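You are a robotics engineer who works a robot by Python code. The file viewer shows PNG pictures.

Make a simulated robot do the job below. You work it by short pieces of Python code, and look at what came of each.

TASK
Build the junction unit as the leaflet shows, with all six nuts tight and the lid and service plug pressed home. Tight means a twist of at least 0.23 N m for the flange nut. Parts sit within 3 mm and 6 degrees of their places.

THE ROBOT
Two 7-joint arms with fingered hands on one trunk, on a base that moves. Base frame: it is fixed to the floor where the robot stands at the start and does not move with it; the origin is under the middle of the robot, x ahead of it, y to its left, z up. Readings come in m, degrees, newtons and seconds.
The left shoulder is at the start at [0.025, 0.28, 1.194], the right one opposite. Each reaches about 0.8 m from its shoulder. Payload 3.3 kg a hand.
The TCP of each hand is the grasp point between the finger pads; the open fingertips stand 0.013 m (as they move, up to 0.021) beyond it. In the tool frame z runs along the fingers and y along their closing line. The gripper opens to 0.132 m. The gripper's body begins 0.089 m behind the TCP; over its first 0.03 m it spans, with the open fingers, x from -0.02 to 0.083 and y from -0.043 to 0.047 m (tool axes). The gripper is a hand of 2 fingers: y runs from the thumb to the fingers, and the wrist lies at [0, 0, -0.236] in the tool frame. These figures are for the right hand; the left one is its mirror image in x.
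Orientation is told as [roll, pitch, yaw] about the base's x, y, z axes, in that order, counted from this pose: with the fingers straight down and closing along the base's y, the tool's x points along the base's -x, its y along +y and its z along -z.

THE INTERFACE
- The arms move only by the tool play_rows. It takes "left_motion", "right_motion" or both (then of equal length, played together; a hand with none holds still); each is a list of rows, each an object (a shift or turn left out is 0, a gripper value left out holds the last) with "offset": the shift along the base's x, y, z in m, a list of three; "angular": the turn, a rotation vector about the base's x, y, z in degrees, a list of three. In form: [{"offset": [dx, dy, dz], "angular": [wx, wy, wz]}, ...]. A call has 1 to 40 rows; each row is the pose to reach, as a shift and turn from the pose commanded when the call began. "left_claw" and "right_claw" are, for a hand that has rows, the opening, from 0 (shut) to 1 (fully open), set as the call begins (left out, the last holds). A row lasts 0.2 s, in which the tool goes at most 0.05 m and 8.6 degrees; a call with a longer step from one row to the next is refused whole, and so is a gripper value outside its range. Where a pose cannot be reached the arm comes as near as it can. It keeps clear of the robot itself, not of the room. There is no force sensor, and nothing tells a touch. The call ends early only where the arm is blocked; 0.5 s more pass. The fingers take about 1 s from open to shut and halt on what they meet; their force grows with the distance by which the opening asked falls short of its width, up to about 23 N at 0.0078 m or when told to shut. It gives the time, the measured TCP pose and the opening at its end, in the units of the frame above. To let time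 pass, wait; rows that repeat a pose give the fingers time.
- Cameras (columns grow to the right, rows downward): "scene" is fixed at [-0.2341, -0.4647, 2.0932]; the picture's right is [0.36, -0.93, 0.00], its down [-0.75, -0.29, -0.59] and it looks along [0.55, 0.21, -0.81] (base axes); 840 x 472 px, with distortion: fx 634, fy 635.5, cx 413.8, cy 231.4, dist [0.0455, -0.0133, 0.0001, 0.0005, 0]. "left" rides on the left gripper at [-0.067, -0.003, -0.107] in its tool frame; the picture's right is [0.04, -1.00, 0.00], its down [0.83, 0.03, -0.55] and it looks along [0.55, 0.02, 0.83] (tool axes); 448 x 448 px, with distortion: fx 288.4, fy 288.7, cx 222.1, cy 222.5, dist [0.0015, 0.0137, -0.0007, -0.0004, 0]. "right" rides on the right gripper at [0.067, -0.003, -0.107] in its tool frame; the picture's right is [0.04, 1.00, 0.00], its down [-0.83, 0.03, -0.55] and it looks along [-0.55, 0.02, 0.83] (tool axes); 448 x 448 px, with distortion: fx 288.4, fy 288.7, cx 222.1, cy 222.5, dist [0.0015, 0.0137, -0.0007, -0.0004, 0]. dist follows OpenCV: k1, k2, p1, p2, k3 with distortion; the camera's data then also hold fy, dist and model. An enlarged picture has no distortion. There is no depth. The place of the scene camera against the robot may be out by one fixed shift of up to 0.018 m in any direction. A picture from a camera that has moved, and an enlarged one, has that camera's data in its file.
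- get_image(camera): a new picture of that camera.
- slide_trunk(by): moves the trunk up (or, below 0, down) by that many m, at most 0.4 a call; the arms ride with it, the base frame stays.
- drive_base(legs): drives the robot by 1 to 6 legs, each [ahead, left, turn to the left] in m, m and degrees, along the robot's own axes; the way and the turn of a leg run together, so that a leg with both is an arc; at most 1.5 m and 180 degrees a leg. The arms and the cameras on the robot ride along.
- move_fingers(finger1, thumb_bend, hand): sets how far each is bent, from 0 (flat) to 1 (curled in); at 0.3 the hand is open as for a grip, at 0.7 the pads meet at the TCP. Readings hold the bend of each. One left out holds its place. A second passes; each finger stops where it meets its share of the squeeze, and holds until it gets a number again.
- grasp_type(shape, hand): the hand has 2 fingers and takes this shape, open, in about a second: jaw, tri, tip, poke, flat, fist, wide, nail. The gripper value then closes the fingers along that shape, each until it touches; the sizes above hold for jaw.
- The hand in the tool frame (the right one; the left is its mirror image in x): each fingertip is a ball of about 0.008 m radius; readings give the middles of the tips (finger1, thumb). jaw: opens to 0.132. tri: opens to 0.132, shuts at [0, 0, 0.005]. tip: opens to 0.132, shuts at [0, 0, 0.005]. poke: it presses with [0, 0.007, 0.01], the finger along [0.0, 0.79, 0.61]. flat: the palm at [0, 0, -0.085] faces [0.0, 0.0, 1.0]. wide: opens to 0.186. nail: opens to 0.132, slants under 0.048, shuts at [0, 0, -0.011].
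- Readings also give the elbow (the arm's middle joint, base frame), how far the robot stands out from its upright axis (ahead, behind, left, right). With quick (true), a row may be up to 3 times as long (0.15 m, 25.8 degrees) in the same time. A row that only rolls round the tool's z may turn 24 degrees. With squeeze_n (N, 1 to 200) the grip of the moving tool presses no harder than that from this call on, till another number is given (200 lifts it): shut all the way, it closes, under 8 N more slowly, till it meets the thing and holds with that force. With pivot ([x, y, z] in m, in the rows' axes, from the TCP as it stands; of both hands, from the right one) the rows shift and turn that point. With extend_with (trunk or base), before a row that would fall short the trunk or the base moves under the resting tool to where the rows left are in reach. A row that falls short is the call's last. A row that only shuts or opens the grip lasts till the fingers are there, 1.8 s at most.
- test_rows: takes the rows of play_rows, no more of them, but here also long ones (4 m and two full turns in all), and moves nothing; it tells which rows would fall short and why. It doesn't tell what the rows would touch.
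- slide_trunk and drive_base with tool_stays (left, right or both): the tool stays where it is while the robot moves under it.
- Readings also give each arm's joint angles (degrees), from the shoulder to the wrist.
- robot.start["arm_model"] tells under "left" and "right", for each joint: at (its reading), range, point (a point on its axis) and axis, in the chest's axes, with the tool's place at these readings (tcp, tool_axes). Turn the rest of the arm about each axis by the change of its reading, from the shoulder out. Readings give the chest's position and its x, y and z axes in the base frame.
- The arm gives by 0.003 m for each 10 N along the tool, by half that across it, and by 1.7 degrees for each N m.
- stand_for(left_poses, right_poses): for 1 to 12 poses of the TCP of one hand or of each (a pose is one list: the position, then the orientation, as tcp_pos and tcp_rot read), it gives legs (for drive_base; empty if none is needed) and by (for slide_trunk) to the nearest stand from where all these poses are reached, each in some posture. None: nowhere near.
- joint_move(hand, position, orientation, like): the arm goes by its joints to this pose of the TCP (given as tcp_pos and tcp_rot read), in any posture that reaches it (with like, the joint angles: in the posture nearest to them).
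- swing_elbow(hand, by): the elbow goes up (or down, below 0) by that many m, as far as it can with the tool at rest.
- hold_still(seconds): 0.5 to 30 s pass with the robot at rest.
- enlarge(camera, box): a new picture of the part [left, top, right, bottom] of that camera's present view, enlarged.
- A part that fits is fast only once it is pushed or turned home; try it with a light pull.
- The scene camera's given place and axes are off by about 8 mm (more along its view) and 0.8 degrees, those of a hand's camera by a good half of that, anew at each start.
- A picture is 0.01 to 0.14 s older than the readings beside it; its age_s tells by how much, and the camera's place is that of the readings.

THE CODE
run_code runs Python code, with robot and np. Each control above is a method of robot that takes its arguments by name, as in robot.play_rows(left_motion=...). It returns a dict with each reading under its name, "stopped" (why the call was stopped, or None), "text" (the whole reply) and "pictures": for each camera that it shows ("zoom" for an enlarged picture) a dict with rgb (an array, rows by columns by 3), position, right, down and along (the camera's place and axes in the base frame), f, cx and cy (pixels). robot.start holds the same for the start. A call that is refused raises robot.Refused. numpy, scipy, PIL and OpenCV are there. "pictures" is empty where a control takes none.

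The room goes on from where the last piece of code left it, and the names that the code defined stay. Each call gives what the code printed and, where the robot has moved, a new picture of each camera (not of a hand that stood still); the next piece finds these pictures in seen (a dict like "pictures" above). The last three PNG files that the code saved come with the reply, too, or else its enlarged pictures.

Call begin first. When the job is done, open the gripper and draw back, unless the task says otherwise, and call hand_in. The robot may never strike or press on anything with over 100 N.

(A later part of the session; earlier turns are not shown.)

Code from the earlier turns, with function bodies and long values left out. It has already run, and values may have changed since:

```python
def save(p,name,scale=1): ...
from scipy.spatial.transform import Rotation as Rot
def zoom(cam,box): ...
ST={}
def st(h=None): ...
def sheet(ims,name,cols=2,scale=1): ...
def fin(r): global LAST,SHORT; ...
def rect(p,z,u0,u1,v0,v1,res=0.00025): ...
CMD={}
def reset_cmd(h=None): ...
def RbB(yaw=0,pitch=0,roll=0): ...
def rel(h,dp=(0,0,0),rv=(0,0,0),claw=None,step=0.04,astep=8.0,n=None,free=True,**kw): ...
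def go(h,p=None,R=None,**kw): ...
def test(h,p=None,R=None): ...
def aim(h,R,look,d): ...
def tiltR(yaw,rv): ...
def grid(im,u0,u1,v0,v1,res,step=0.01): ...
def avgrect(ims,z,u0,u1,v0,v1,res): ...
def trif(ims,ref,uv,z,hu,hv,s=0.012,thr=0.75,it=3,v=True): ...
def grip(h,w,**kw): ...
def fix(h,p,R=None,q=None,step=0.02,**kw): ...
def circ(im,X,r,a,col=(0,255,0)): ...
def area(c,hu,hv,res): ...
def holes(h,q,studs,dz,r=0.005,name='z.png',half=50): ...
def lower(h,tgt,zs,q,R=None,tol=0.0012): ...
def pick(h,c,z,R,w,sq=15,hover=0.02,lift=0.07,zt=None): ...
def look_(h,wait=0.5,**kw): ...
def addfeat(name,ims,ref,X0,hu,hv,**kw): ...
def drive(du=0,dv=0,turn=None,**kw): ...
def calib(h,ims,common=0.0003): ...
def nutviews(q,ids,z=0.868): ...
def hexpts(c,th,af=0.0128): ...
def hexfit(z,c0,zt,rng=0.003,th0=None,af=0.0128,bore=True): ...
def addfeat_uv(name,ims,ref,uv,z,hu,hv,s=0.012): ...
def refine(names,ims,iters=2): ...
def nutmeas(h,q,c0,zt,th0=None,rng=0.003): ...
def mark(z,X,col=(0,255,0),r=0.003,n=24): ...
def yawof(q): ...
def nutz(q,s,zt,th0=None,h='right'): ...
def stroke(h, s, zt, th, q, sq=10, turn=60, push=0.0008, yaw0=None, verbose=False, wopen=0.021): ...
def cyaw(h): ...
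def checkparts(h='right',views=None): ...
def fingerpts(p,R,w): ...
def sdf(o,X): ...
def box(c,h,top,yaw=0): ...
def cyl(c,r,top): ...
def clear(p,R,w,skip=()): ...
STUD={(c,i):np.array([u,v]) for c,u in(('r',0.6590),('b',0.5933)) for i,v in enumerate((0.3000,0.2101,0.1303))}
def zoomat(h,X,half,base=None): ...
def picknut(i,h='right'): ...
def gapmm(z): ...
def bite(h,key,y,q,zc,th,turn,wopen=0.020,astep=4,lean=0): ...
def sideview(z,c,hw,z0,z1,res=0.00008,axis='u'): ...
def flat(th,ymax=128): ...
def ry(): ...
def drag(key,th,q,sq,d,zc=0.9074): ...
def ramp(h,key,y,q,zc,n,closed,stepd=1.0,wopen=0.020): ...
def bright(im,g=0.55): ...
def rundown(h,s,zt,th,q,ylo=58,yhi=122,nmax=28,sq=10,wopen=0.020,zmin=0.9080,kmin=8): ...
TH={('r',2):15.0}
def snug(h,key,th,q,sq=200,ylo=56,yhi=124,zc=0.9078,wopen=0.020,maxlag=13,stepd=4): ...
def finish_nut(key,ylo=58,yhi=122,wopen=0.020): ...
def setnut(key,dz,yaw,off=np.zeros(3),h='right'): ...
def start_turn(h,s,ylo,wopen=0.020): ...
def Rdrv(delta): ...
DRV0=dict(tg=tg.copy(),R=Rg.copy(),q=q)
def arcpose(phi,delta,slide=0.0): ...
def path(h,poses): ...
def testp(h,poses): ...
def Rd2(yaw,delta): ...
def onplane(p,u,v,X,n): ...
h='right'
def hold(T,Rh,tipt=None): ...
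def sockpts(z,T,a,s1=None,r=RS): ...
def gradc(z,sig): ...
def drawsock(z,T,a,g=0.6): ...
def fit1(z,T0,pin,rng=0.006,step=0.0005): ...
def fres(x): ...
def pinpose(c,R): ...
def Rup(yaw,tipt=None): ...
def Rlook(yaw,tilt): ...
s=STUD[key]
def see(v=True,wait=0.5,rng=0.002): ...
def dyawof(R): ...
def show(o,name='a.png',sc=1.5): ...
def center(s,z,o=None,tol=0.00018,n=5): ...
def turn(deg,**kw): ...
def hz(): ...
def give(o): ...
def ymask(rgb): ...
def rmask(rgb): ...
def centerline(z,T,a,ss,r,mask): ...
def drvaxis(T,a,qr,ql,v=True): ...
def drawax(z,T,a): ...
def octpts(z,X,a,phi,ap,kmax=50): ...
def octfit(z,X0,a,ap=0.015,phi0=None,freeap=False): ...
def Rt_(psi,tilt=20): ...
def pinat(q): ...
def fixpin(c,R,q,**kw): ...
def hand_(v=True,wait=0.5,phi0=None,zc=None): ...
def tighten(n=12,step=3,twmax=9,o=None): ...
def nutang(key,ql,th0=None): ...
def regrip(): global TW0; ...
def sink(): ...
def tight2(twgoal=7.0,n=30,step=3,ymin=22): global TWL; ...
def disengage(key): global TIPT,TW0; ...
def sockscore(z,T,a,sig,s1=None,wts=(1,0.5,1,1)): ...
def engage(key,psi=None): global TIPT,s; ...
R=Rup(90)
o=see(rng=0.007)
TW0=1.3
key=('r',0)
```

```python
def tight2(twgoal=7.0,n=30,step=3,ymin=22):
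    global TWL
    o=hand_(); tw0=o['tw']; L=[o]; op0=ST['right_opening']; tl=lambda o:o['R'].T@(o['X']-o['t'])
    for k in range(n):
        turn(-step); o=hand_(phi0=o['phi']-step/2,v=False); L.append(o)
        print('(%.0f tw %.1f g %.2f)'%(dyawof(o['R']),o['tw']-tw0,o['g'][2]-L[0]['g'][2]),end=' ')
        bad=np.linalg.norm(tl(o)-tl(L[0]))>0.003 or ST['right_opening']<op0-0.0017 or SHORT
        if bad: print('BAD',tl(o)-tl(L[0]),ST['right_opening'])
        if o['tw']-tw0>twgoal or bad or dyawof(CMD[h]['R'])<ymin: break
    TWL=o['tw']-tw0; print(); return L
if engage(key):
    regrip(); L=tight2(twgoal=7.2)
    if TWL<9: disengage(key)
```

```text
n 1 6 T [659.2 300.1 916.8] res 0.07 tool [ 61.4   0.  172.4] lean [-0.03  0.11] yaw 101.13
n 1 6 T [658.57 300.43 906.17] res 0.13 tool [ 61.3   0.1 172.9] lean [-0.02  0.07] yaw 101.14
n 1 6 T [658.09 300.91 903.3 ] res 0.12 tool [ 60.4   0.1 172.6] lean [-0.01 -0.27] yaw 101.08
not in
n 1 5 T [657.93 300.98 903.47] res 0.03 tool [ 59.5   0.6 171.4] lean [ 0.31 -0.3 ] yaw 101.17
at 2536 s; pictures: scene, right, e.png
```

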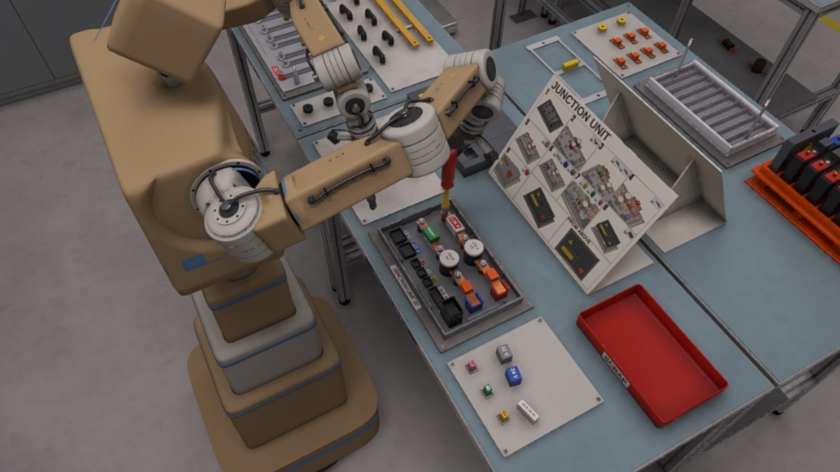

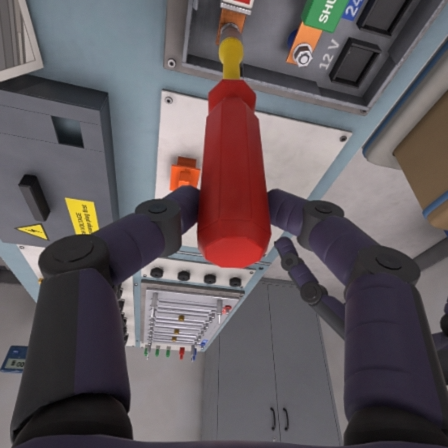

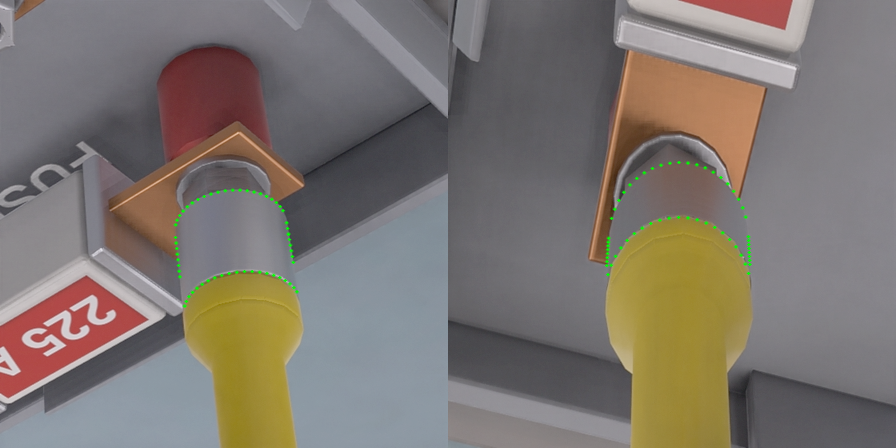

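```python
rel(h,[0,0,0.006],free=False,step=0.003)
BIAS=np.array([0.0,-0.0001])
o=center(s+BIAS,0.9062,None,tol=0.0003,n=5)
if sink():
    regrip(); L=tight2(twgoal=7.2)
    if TWL<9: disengage(key)
```

```text
n 1 5 T [658.84 300.17 907.74] res 0.24 tool [ 61.4   0.1 172.8] lean [0.08 0.04] yaw 101.69
n 1 6 T [658.14 299.82 906.17] res 0.08 tool [ 61.2  -0.  172.3] lean [0.   0.06] yaw 101.62
n 1 5 T [659.   299.91 906.53] res 0.08 tool [ 61.2  -0.  171.7] lean [0.04 0.08] yaw 101.67
n 1 6 T [659.35 300.1  900.89] res 0.11 tool [ 61.5   0.1 171.8] lean [0.12 0.31] yaw 101.65
n 1 6 T [659.46 299.94 896.45] res 0.12 tool [ 61.3   0.3 172.4] lean [0.16 0.12] yaw 101.67
n1 yaw 101.74 phi 12.36 tw 0.63 collar [ 0.4 -0.4] dp [-0.7  0.9 -0.7] give [-0.09  0.06  0.31] 0.35 op 0.041
n1 yaw 102.38 phi 12.63 tw 0.25 collar [-0.1  0.4] dp [ 0.1  2.5 -1.7] give [-0.31  0.21  0.32] 0.13 op 0.0258
(99 tw 0.1 g -0.14) (96 tw 0.6 g 0.10) (94 tw 2.1 g 0.18) (90 tw 3.3 g 0.06) (88 tw 3.1 g 0.25) (85 tw 3.5 g 0.13) (82 tw 3.6 g 0.19) (79 tw 3.8 g 0.26) (76 tw 4.1 g 0.16) (73 tw 4.1 g 0.29) (70 tw 4.6 g 0.40) (67 tw 5.1 g 0.45) (64 tw 5.0 g 0.23) (61 tw 5.4 g 0.58) (58 tw 5.5 g 0.24) (55 tw 5.7 g 0.52) (52 tw 6.3 g 0.61) BAD [-0.0012 -0.0006  0.0033] 0.0256

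n0 yaw 60.02 phi 16.44 tw 1.42 collar [-1.5  1.7] dp [-2.5  2.   0.6] give [-0.16  0.24 -0.02] -0.19 op 0.0257
n 0 5 T [657.95 299.98 928.3 ] res 0.22 tool [ 61.1  -0.1 174.6] lean [ 0.08 -0.04] yaw 59.95
('r', 0) nut 19.1 -> 42.4, turned 36.7
at 2573 s; pictures: scene, right, e.png, n.png
```

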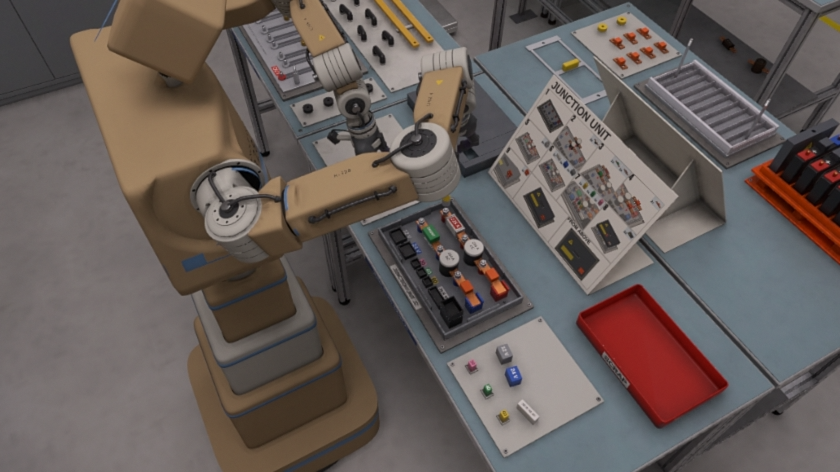

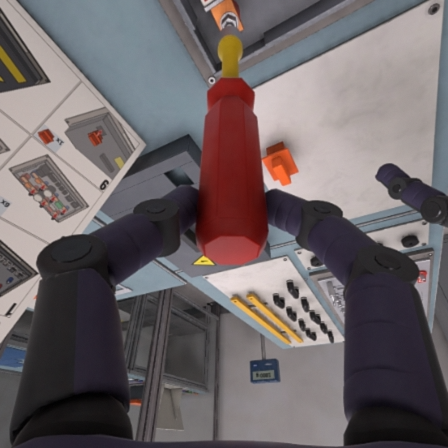

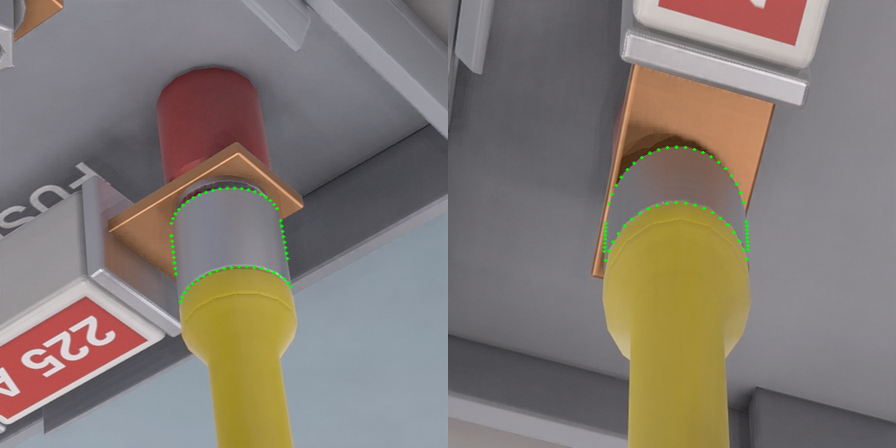

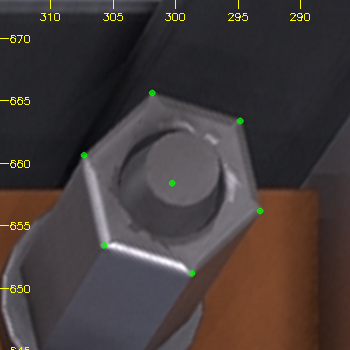

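```python
def tight2(twgoal=7.0,n=30,step=3,ymin=22):
    global TWL
    o=hand_(); tw0=o['tw']; L=[o]; op0=ST['right_opening']; tl=lambda o:(o['R'].T@(o['X']-o['t']))[:2]
    for k in range(n):
        turn(-step); o=hand_(phi0=o['phi']-step/2,v=False); L.append(o)
        print('(%.0f tw %.1f g %.2f)'%(dyawof(o['R']),o['tw']-tw0,o['g'][2]-L[0]['g'][2]),end=' ')
        bad=np.linalg.norm(tl(o)-tl(L[0]))>0.003 or ST['right_opening']<op0-0.0017 or SHORT
        if bad: print('BAD',tl(o)-tl(L[0]),ST['right_opening'])
        if o['tw']-tw0>twgoal or bad or dyawof(CMD[h]['R'])<ymin: break
    TWL=o['tw']-tw0; print(); return L
TIPT=np.array([0.061,-0.0,0.1735])
for key in [('r',0),('b',0)]:
    psi=TH[key]+83-TW0; print(key,psi,test(h,hold([*STUD[key],0.9],Rup(psi)),Rup(psi))[:80])
    if not engage(key,psi): print('failed',key); break
    regrip(); L=tight2(twgoal=7.0)
    if TWL>9: break
    disengage(key)
```

```text
('r', 0) 123.98506270265119 every row is in reach
n 2 7 T [659.12 300.36 915.52] res 0.06 tool [ 60.9  -0.1 174.4] lean [ 0.06 -0.03] yaw 124.14
n 2 6 T [657.89 299.49 906.66] res 0.01 tool [ 61.   -0.1 173.7] lean [0.08 0.05] yaw 124.22
n 2 6 T [659.07 299.93 906.91] res 0.14 tool [ 61.   -0.  174.9] lean [ 0.05 -0.01] yaw 124.23
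n 2 6 T [659.04 300.33 901.33] res 0.05 tool [ 61.1  -0.  174.1] lean [0.05 0.1 ] yaw 124.19
n 3 5 T [659.13 300.22 895.33] res 0.18 tool [ 61.    0.  174.7] lean [0.13 0.1 ] yaw 124.20
n3 yaw 124.19 phi 35.70 tw 1.51 collar [ 0.5 -0. ] dp [-0.  -0.3  0.6] give [-0.12  0.03  0.21] 0.19 op 0.0401
n3 yaw 125.21 phi 35.52 tw 0.31 collar [-0.9  0.3] dp [-0.5  0.4  1.2] give [-0.34 -0.02 -0.28] -0.28 op 0.0265
(123 tw -0.1 g 0.47) (120 tw 0.1 g 0.52) (117 tw 2.1 g 0.65) (114 tw 4.5 g 0.80) (111 tw 5.9 g 1.17) (108 tw 6.2 g 1.15) (106 tw 6.5 g 1.36) (102 tw 6.8 g 1.18) (100 tw 7.2 g 1.38) 
n1 yaw 108.64 phi 20.14 tw 1.50 collar [-0.8  1.2] dp [-0.8  1.1  1.5] give [-0.18 -0.04  0.26] 0.23 op 0.0265
n 1 5 T [660.68 302.25 929.3 ] res 0.07 tool [ 60.8  -2.4 172.9] lean [-0.66 -0.43] yaw 108.43
('r', 0) nut 42.4 -> 30.8, turned 11.6
('b', 0) 129.02015964236722 every row is in reach
n 1 6 T [593.16 300.17 917.01] res 0.05 tool [ 60.5  -2.6 173. ] lean [-0.38 -0.04] yaw 129.16
n 1 7 T [593.61 300.28 906.27] res 0.08 tool [ 60.5  -2.7 173. ] lean [-0.28 -0.09] yaw 129.09
n 1 7 T [593.59 300.3  906.3 ] res 0.07 tool [ 60.5  -2.7 173.1] lean [-0.27 -0.09] yaw 129.10
n 1 6 T [593.25 299.47 906.57] res 0.1 tool [ 60.5  -2.6 173.4] lean [-0.38 -0.08] yaw 129.15
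n 1 7 T [593.25 299.48 906.63] res 0.06 tool [ 60.5  -2.7 173.4] lean [-0.39 -0.09] yaw 129.15
n 1 6 T [593.67 300.04 901.35] res 0.09 tool [ 59.9  -2.1 173.9] lean [-0.04 -0.21] yaw 129.17
n 1 7 T [593.74 300.04 895.03] res 0.09 tool [ 60.2  -2.2 173.2] lean [-0.06 -0.1 ] yaw 129.21
n1 yaw 129.17 phi 40.05 tw 0.88 collar [-0.1  0.4] dp [-0.4  0.4  1. ] give [-0.21 -0.56  0.02] -0.0 op 0.041
n1 yaw 130.07 phi 40.47 tw 0.39 collar [-0.7  0.4] dp [-0.3  0.6  1. ] give [-0.43 -0.48  0.04] 0.02 op 0.0257
(127 tw -0.4 g 0.01) (124 tw 0.6 g 0.16) (122 tw 2.7 g 0.59) (119 tw 5.1 g 0.77) (116 tw 6.4 g 0.69) (113 tw 6.8 g 0.95) (110 tw 6.7 g 0.77) (107 tw 7.3 g 1.00) 
n1 yaw 115.84 phi 27.38 tw 1.54 collar [-0.9  0.1] dp [-0.7  0.1  1. ] give [-0.16 -0.35 -0.25] -0.34 op 0.0262
n 1 6 T [591.4  299.33 929.78] res 0.17 tool [ 61.8  -0.1 172.1] lean [0.34 0.12] yaw 115.83
('b', 0) nut 47.5 -> 38.7, turned 8.9
at 2635 s; pictures: scene, right, e.png, n.png
```

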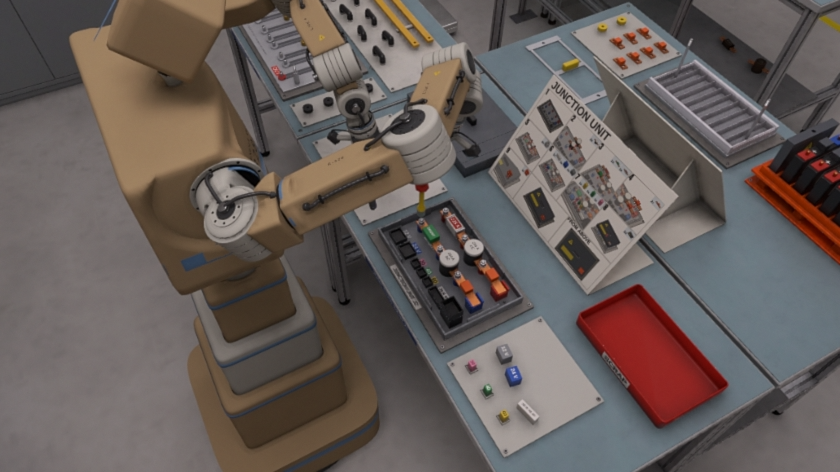

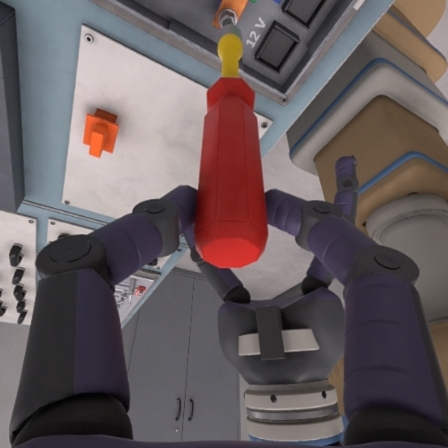

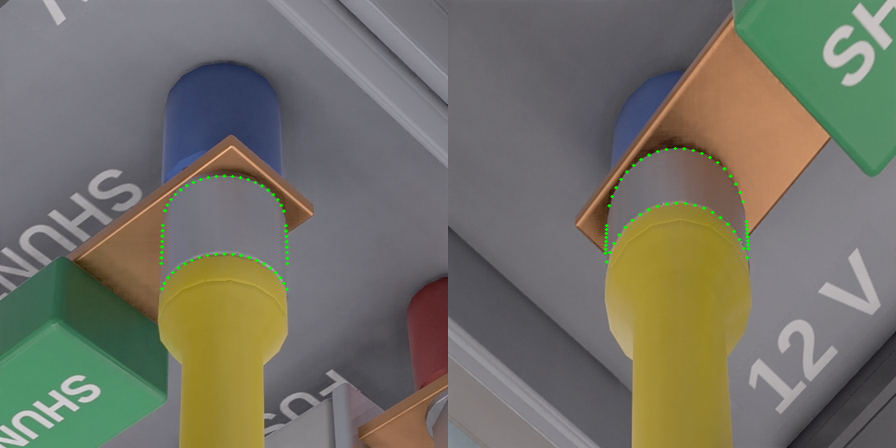

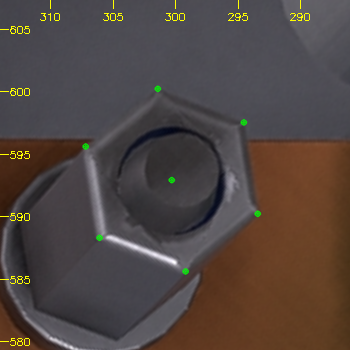

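```python
R=Rup(100); go(h,hold([0.58,0.25,0.99],R),R,step=0.015,astep=6)
go('left',[0.50,0.62,1.15],RbB(90))
go(h,hold([0.58,0.17,1.0],R),R,step=0.02)
drive(-0.10,0); drive(0,-0.525)
print(test(h,[0.50,-0.30,1.20],Rd2(11,62)))
go(h,[0.50,-0.30,1.20],Rd2(11,62),step=0.02,astep=6)
r=fin(robot.slide_trunk(by=-0.12)); reset_cmd(); st()
pinf=np.array([0.5555,-0.3378,0.8675])
print(test(h,*pinpose(pinf+[0,0,0.08],Rdrv(37))),test(h,*pinpose(pinf,Rdrv(37))))
```

```text
base [0.0686 0.4258] 0.0
base [ 0.0668 -0.0938] -0.2
every row is in reach
left B [0.3998 0.1053 1.0296] [ 0.1  0.3 89.9] open 0.1316 q [124.4, 29.0, -97.6, 118.1, -83.7, 29.2, -1.0] elb [0.323  0.3041 1.3352]
right B [ 0.4985 -0.299   1.0801] [  -0.1   28.1 -169. ] open 0.025 q [124.8, 35.5, -91.9, 120.1, -83.5, 4.9, -105.0] elb [ 0.3025 -0.5214  1.3294]
 base [ 0.0668 -0.0934] -0.2 chest z 1.1905 t 2651.7 stopped None
every row is in reach every row is in reach
at 2652 s; pictures: scene, right, left
```

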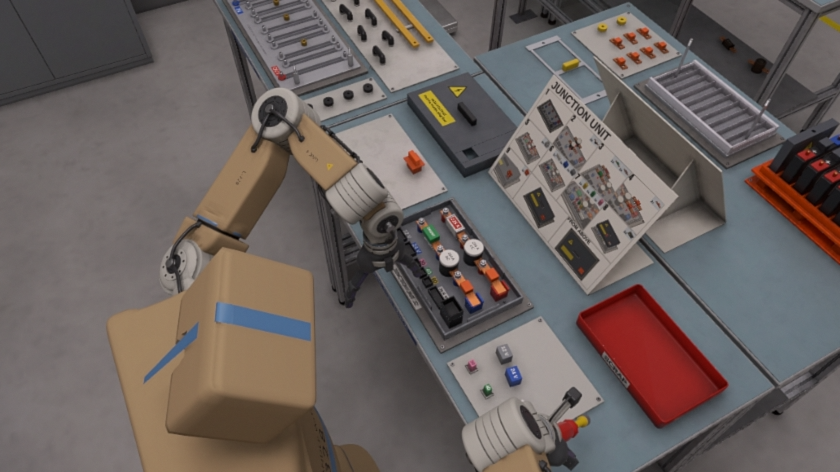

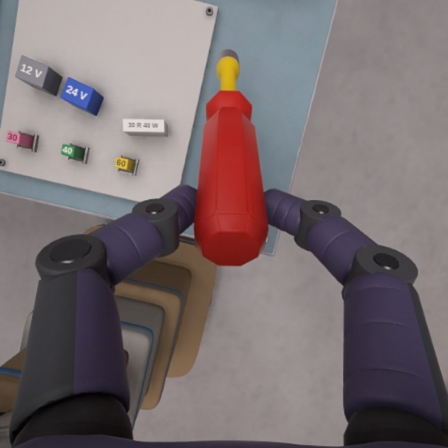

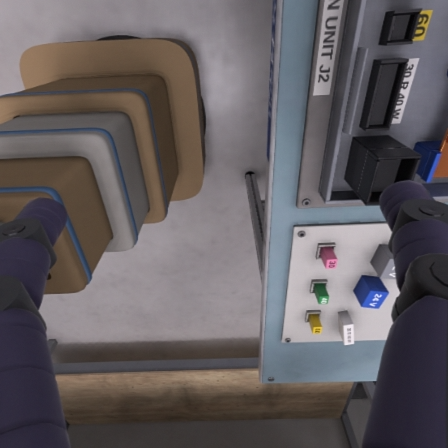

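```python
go(h,*pinpose(pinf+[0.012,0.002,0.115],Rdrv(37)),step=0.015,astep=4); qa=look_(h)
go(h,*pinpose(pinf+[0.005,0.001,0.05],Rdrv(37)),step=0.01); qb=look_(h)
go(h,*pinpose(pinf+[0.0,0.0,0.008],Rdrv(37)),step=0.008); qc=look_(h)
sheet([qa,qb,qc],'a.png',3); st(h)
```

```text
loc 1 maxerr 0.03 tcp [ 0.565  -0.3372  0.9849] [   0.07   52.8  -168.61] vs cmd mm [ 0.7  0.2 -0.2]
loc 0  tcp [ 0.5579 -0.3393  0.9215] [  -0.3    53.35 -169.07] vs cmd mm [ 1.1 -0.7  1.4]
loc 0  tcp [ 0.5525 -0.3397  0.8801] [   0.61   53.17 -168.44] vs cmd mm [ 1.  -0.6  1.5]
right B [ 0.5511 -0.3406  0.8788] [   0.5   53.2 -168.6] open 0.0249 q [83.8, 54.0, -117.2, 122.6, -7.1, -54.8, -164.8] elb [ 0.2812 -0.5966  1.1558]
 base [ 0.0669 -0.0933] -0.2 chest z 1.1925 t 2659.5 stopped None
at 2660 s; pictures: scene, right, a.png
```

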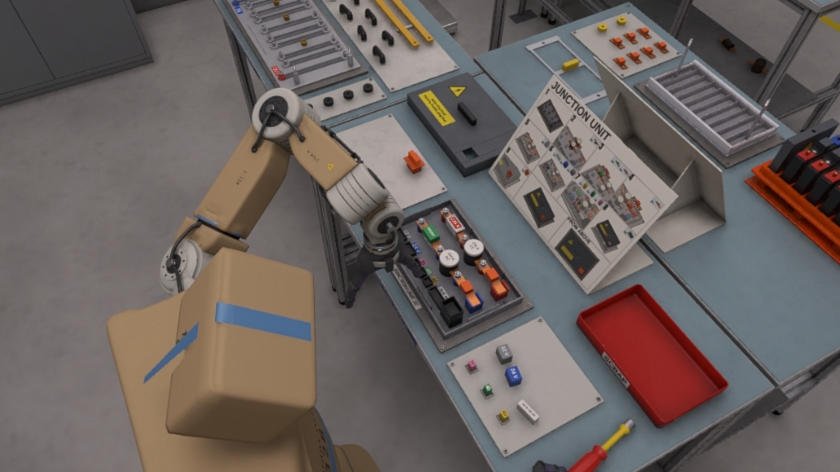

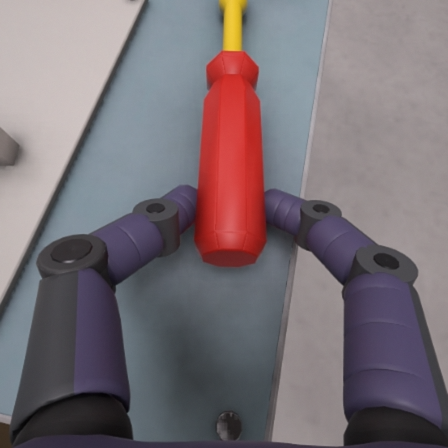

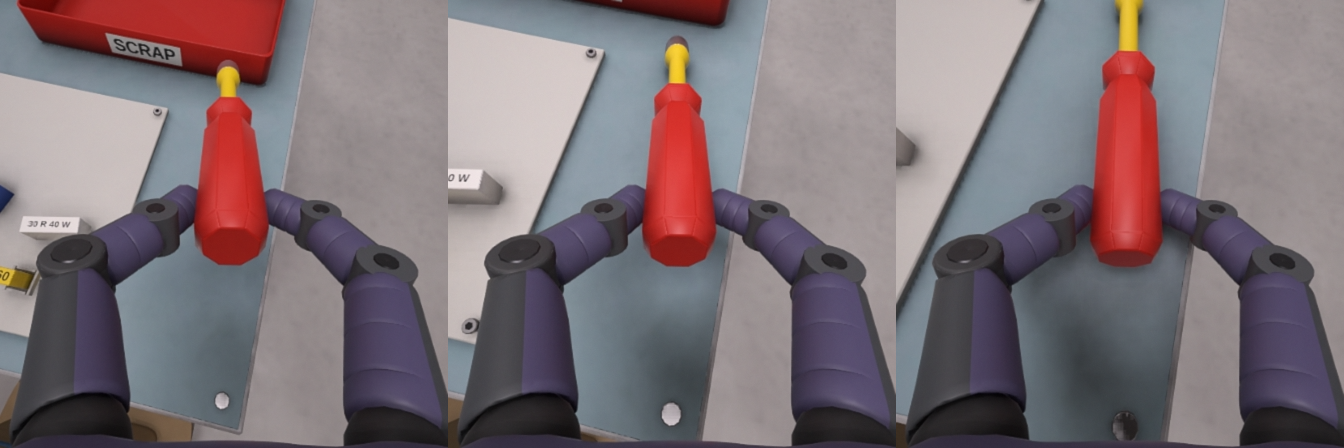

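```python
rel(h,[0,0.001,-0.0105],step=0.003,free=False); qa=look_(h)
grip(h,0.036); grip(h,0.06); qb=look_(h)
go(h,DRV0['tg']+[0,0,0.035],DRV0['R'],step=0.012); qc=look_(h,wait=1)
a_=(0.50,0.76,-0.38,-0.27,0.0004)
sheet([grid(rect(DRV0['q'],0.8675,*a_),*a_,step=0.02),grid(rect(qc,0.8675,*a_),*a_,step=0.02)],'b.png',2)
sheet([qa,qb,qc],'a.png',3); st(h)
```

```text
loc 0  tcp [ 0.5519 -0.3385  0.87  ] [  -0.28   52.96 -169.07] vs cmd mm [ 0.4 -0.4  1.9]
loc 0  tcp [ 0.5521 -0.3387  0.8683] [  -0.15   52.78 -168.88] vs cmd mm [ 0.6 -0.6  0.1]
loc 0  tcp [ 0.5541 -0.3406  0.9065] [   0.28   53.81 -168.57] vs cmd mm [ 1.4 -1.5  0.3]
right B [ 0.5535 -0.3383  0.907 ] [   0.1   53.8 -168.8] open 0.06 q [87.8, 55.2, -114.1, 125.6, -17.4, -54.7, -157.0] elb [ 0.2799 -0.5985  1.1687]
 base [ 0.0668 -0.0934] -0.2 chest z 1.1925 t 2665.8 stopped None
at 2666 s; pictures: scene, right, b.png, a.png
```

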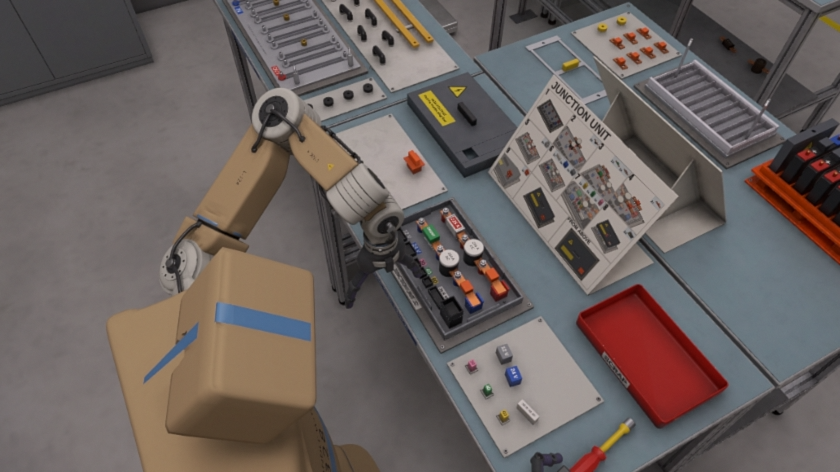

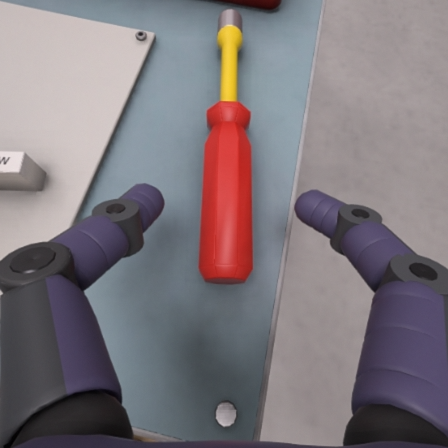

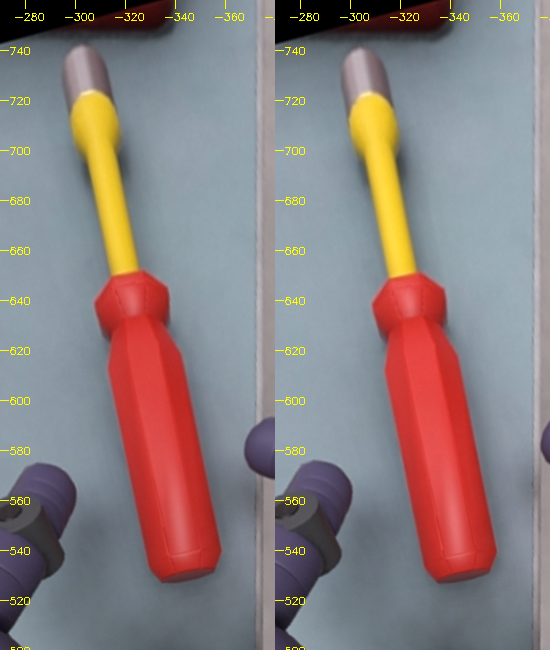

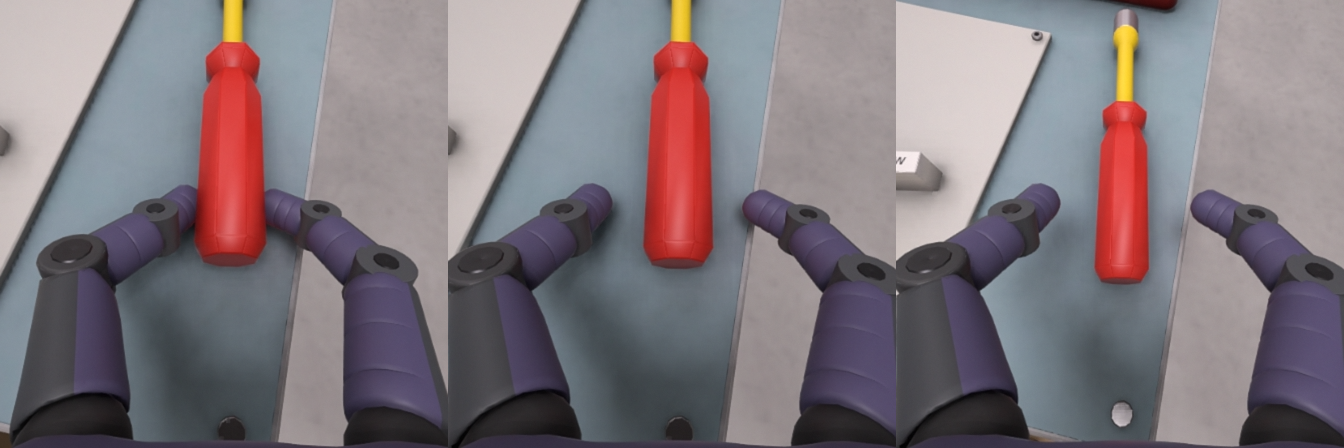

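```python
go(h,[0.52,-0.32,1.0],Rdrv(60),claw=0.8)
go(h,[0.48,-0.30,1.05],RbB(120))
go('left',[0.40,0.15,1.08],RbB(90))
drive(0,0.46); drive(0.08,0); st()
R=tiltR(180,[0,-75,0]); 
for Rr in [Rd2(0,5),Rd2(0,15),Rd2(10,15)]:
    p=aim(h,Rr,[0.84,0.17,0.98],0.36); print(p,test(h,p,Rr)[:100])
```

```text
base [0.0687 0.364 ] 0.1
base [0.1513 0.3622] 0.3
left B [0.4804 0.6096 1.0784] [ 0.   0.  90.2] open 0.1316 q [140.0, 33.8, -109.9, 115.8, -81.1, 39.1, -11.8] elb [0.3532 0.7817 1.3792]
right B [0.5635 0.1581 1.0504] [  0.2   0.  120.4] open 0.1036 q [133.7, 17.9, -120.9, 92.8, -72.6, 38.8, -50.5] elb [0.3943 0.0153 1.3726]
 base [0.1513 0.3622] 0.3 chest z 1.1928 t 2675.6 stopped None
[0.6603 0.1742 1.1272] right hand would fall short: row 12, 13 (row 12: the arm would meet the robot's body; short by 0.003
[0.6886 0.1742 1.1562] every row is in reach
[0.6902 0.1479 1.1562] every row is in reach
at 2676 s; pictures: scene, right, left
```

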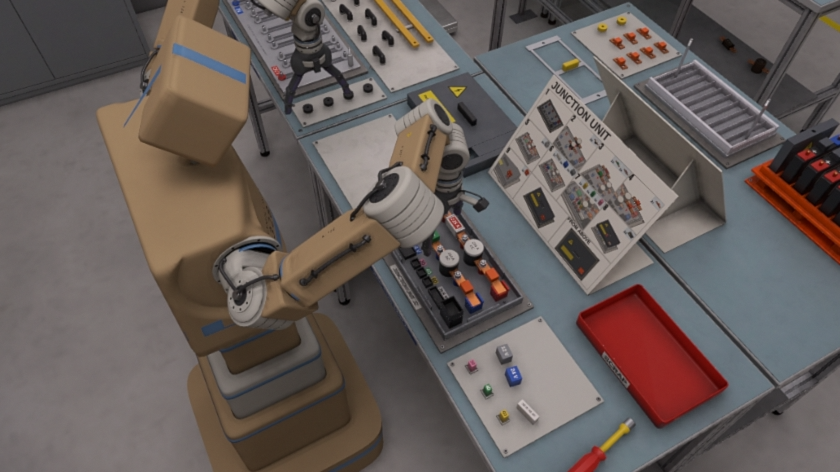

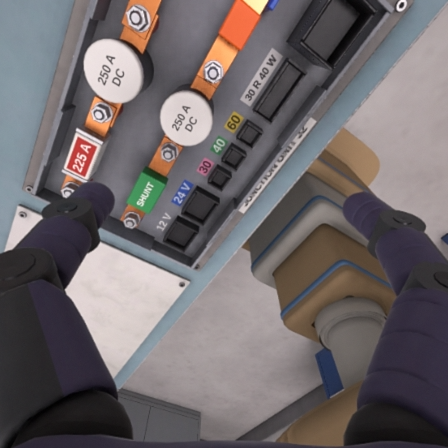

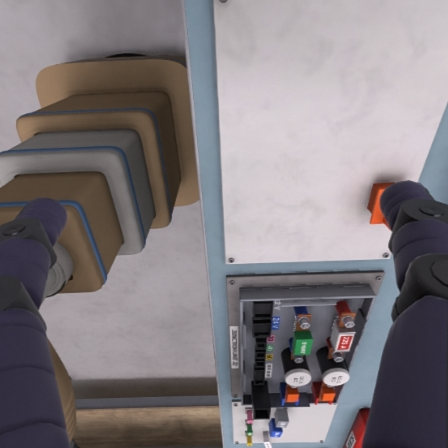

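```python
Rr=Rd2(5,15); p=np.array([0.62,0.15,1.14]); print(test(h,p,Rr)[:100])
go(h,p,Rr,claw=1.0); q=look_(h); save(q,'a.png',2)
```

```text
right hand would fall short: row 12 (row 12: joint 3, 4 at its end (1 is at the shoulder); short by 
NOTE right hand out of reach, approached as far as the arm can : row 12 (row 12: joint 3, 4 at its end (1 is at the shoulder); short by 0.01 m and 10.0 degrees)
loc 10 maxerr 0.08 tcp [0.6152 0.1516 1.1324] [-10.36  67.53 169.7 ] vs cmd mm [0.6 0.6 0.2]
at 2679 s; pictures: scene, right, a.png
```

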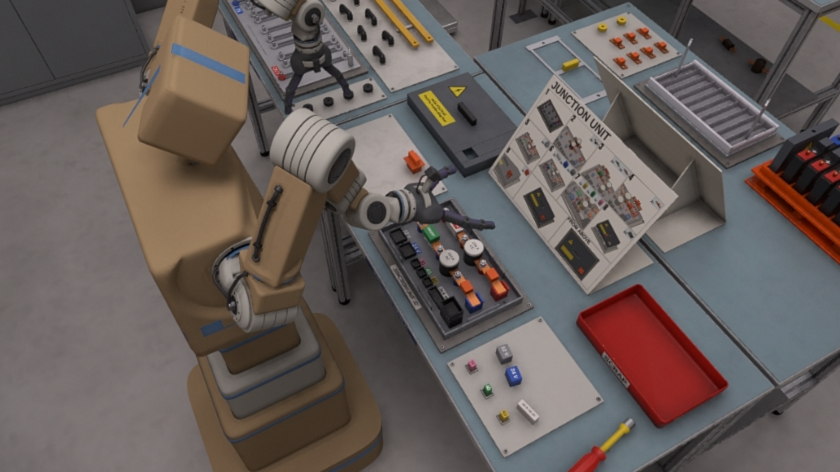

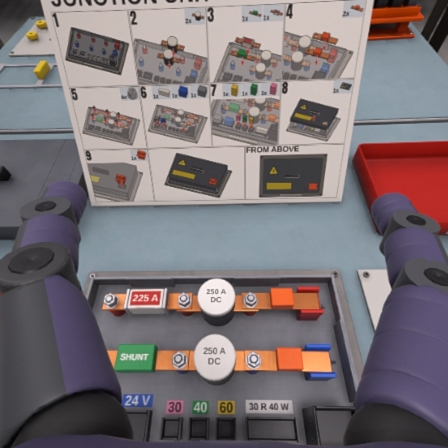

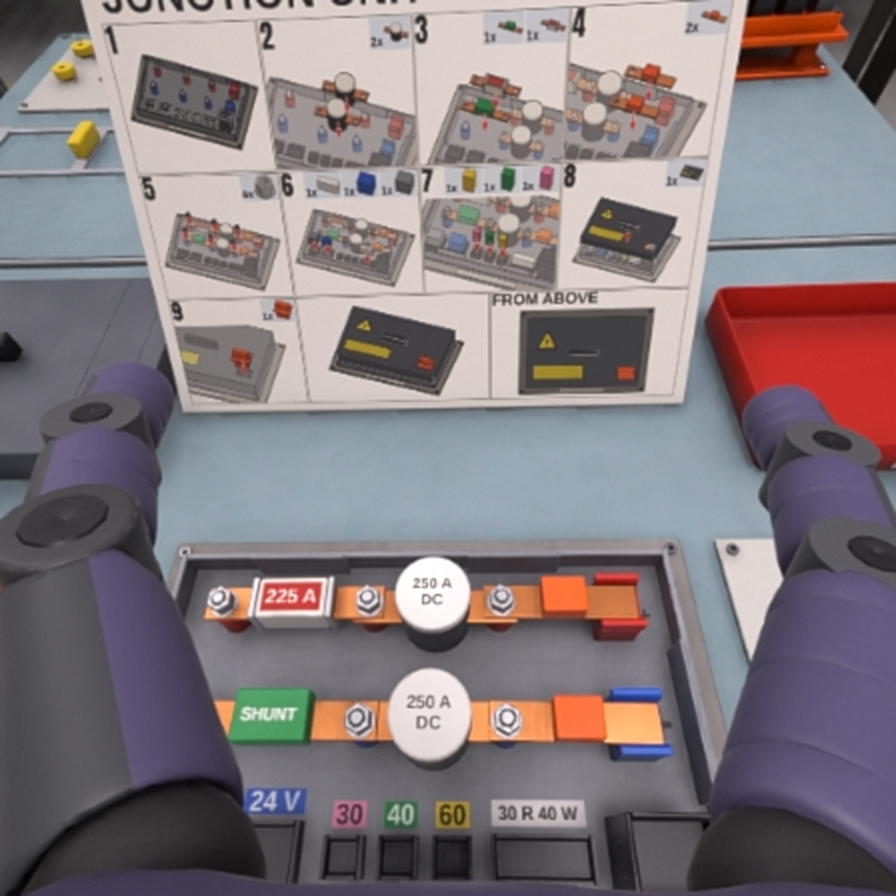

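```python
Z=[zoom(h,b) for b in [[138,80,214,156],[208,78,284,154],[278,76,354,152],[80,138,156,214],[160,134,240,214],[248,130,332,214]]]
sheet(Z[:2],'a.png',2,1.7); sheet(Z[2:4],'b.png',2,1.7); sheet(Z[4:],'c.png',2,1.7)
```

```text
at 2679 s; pictures: a.png, b.png, c.png
```

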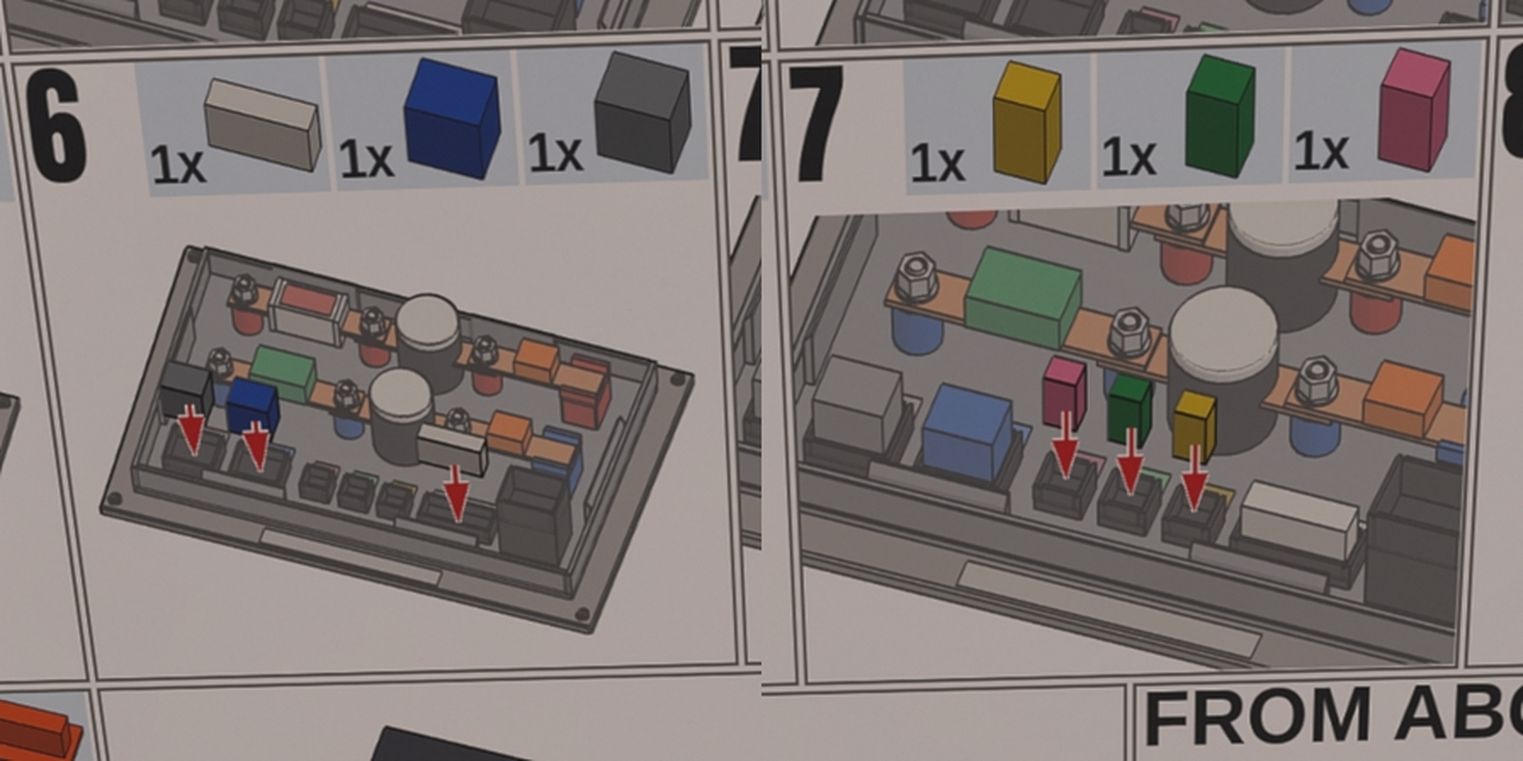

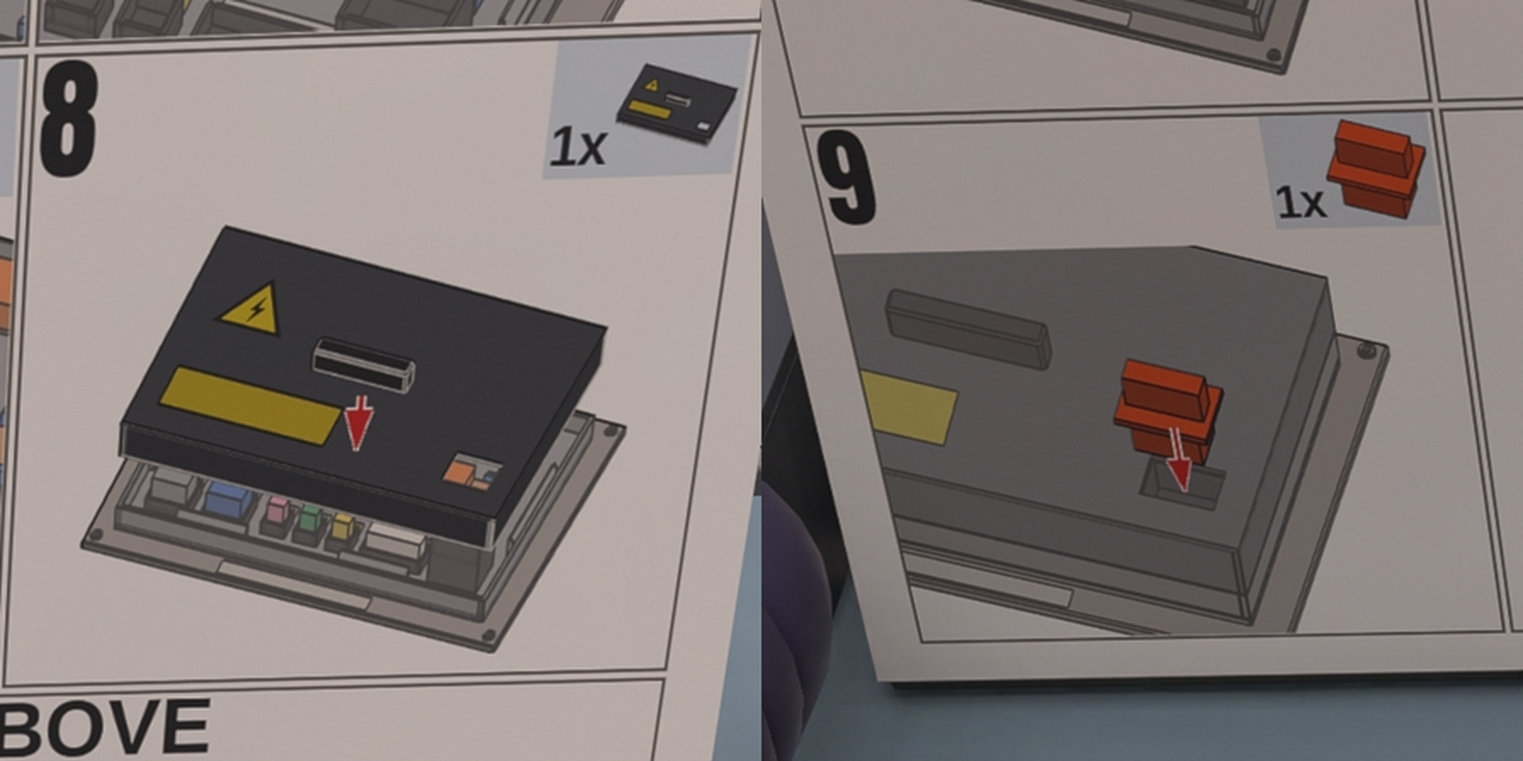

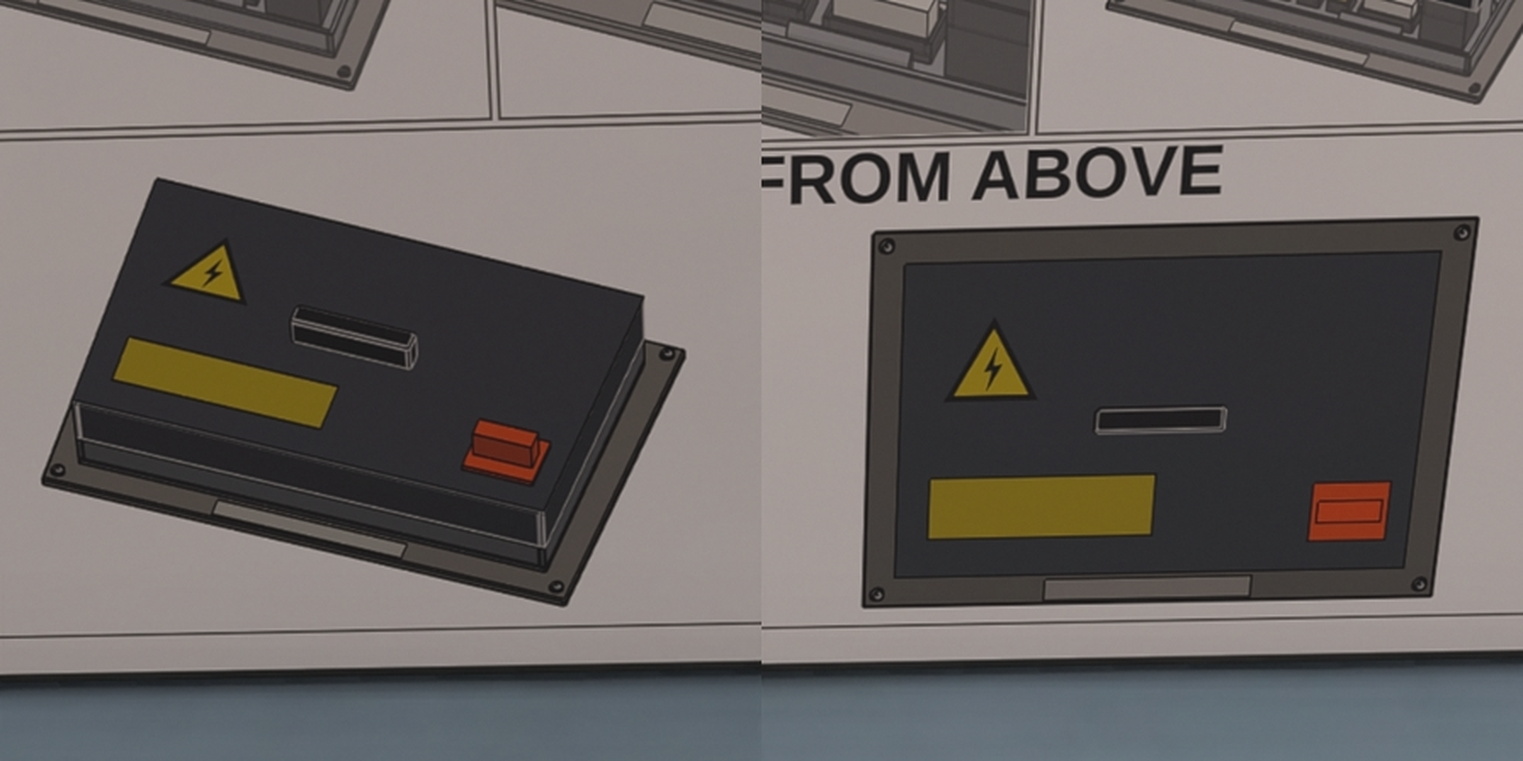

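```python
SV=[]
for v_ in [0.12,0.19,0.27]:
    Rr=tiltR(90,[-33,0,0]) if v_>0 else None
    Rr=RbB(90)@Rot.from_euler('y',30,degrees=True).as_matrix()
    p=aim(h,Rr,[0.534,v_,0.879],0.21); t=test(h,p,Rr); print(p,(Rr@np.array([-0.55,0.02,0.83])).round(2),t[:100])
for v_ in [0.12,0.19,0.27]:
    Rr=Rd2(0,60)
    p=aim(h,Rr,[0.534,v_,0.879],0.21); t=test(h,p,Rr); print(p,(Rr@np.array([-0.55,0.02,0.83])).round(2),t[:100])
```

```text
[0.5352 0.1116 0.9615] [-0.02  0.06 -0.99] every row is in reach
[0.5352 0.1816 0.9615] [-0.02  0.06 -0.99] right hand would fall short: row 7, 9, 10, 11, 12 (row 7: the arm would meet the robot's body; short
[0.5352 0.2616 0.9615] [-0.02  0.06 -0.99] right hand would fall short: row 5, 6, 7, 8, 9, 10, 11, 12 (row 5: the arm would meet the robot's bo
[0.5424 0.1212 0.9615] [-0.06 -0.02 -0.99] every row is in reach
[0.5424 0.1912 0.9615] [-0.06 -0.02 -0.99] every row is in reach
[0.5424 0.2712 0.9615] [-0.06 -0.02 -0.99] every row is in reach
at 2679 s; pictures: scene
```

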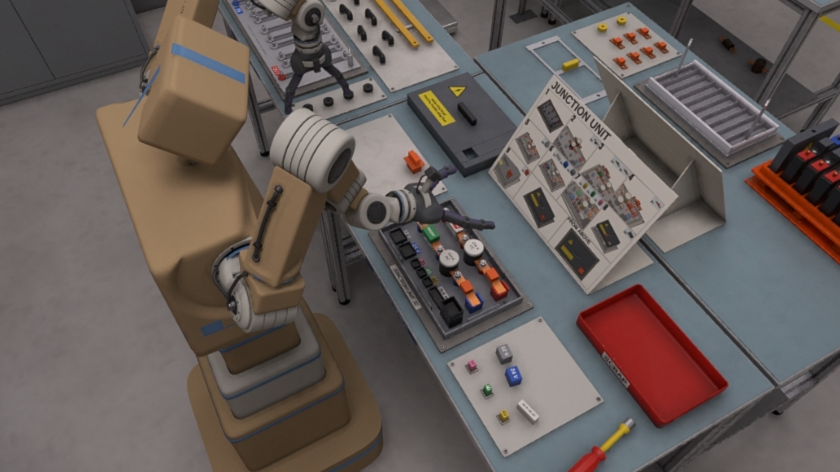

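```python
def view(p,R,X,half,claw=1.0,hh='right'):
    go(hh,p,R,claw=claw); q=look_(hh); z=zoomat(hh,X,half,q); return q,z
Rr=Rd2(0,60); go(h,[0.56,0.12,1.05],Rr)
SV=[]
for v_ in [0.10,0.19,0.28]:
    SV.append(view(aim(h,Rr,[0.534,v_,0.879],0.21),Rr,[0.534,v_,0.879],80))
go(h,[0.55,0.15,1.0],RbB(100))
for v_ in [0.10,0.19,0.27]:
    SV.append(view([0.54,v_-0.03,0.97],RbB(90),[0.534,v_,0.879],70))
a_=(0.505,0.565,0.025,0.335,0.0002)
ims=[grid(bright(rect(z,0.879,*a_),0.5),*a_) for q,z in SV]
def comb(zs,z,a_):
    return grid(bright(avgrect(zs,z,*a_),0.5),*a_)
sheet([comb([z for q,z in SV[:3]],0.879,a_),comb([z for q,z in SV[3:]],0.879,a_)],'a.png',1)
sheet([bright(z['rgb'],0.5) for q,z in SV],'b.png',3)
```

```text
loc 5 maxerr 0.12 tcp [0.5437 0.1004 0.9611] [   0.07   30.02 -179.82] vs cmd mm [ 1.2 -0.5  0. ]
loc 9 maxerr 0.13 tcp [0.5437 0.191  0.962 ] [   0.07   30.09 -179.82] vs cmd mm [ 1.2 -0.4  0.4]
loc 7 maxerr 0.16 tcp [0.5442 0.281  0.9615] [ -0.04  30.21 179.96] vs cmd mm [ 1.5 -0.3  0.1]
loc 7 maxerr 0.17 tcp [0.5399 0.0717 0.9701] [-0.22  0.08 89.92] vs cmd mm [-0.1  1.5  0.1]
loc 9 maxerr 0.15 tcp [0.5388 0.16   0.9717] [-0.18  0.18 89.71] vs cmd mm [-0.9 -0.1  1.6]
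loc 5 maxerr 0.09 tcp [0.5408 0.2438 0.9717] [-0.22  0.24 89.69] vs cmd mm [0.8 3.3 1.6]
at 2694 s; pictures: scene, right, a.png, b.png
```

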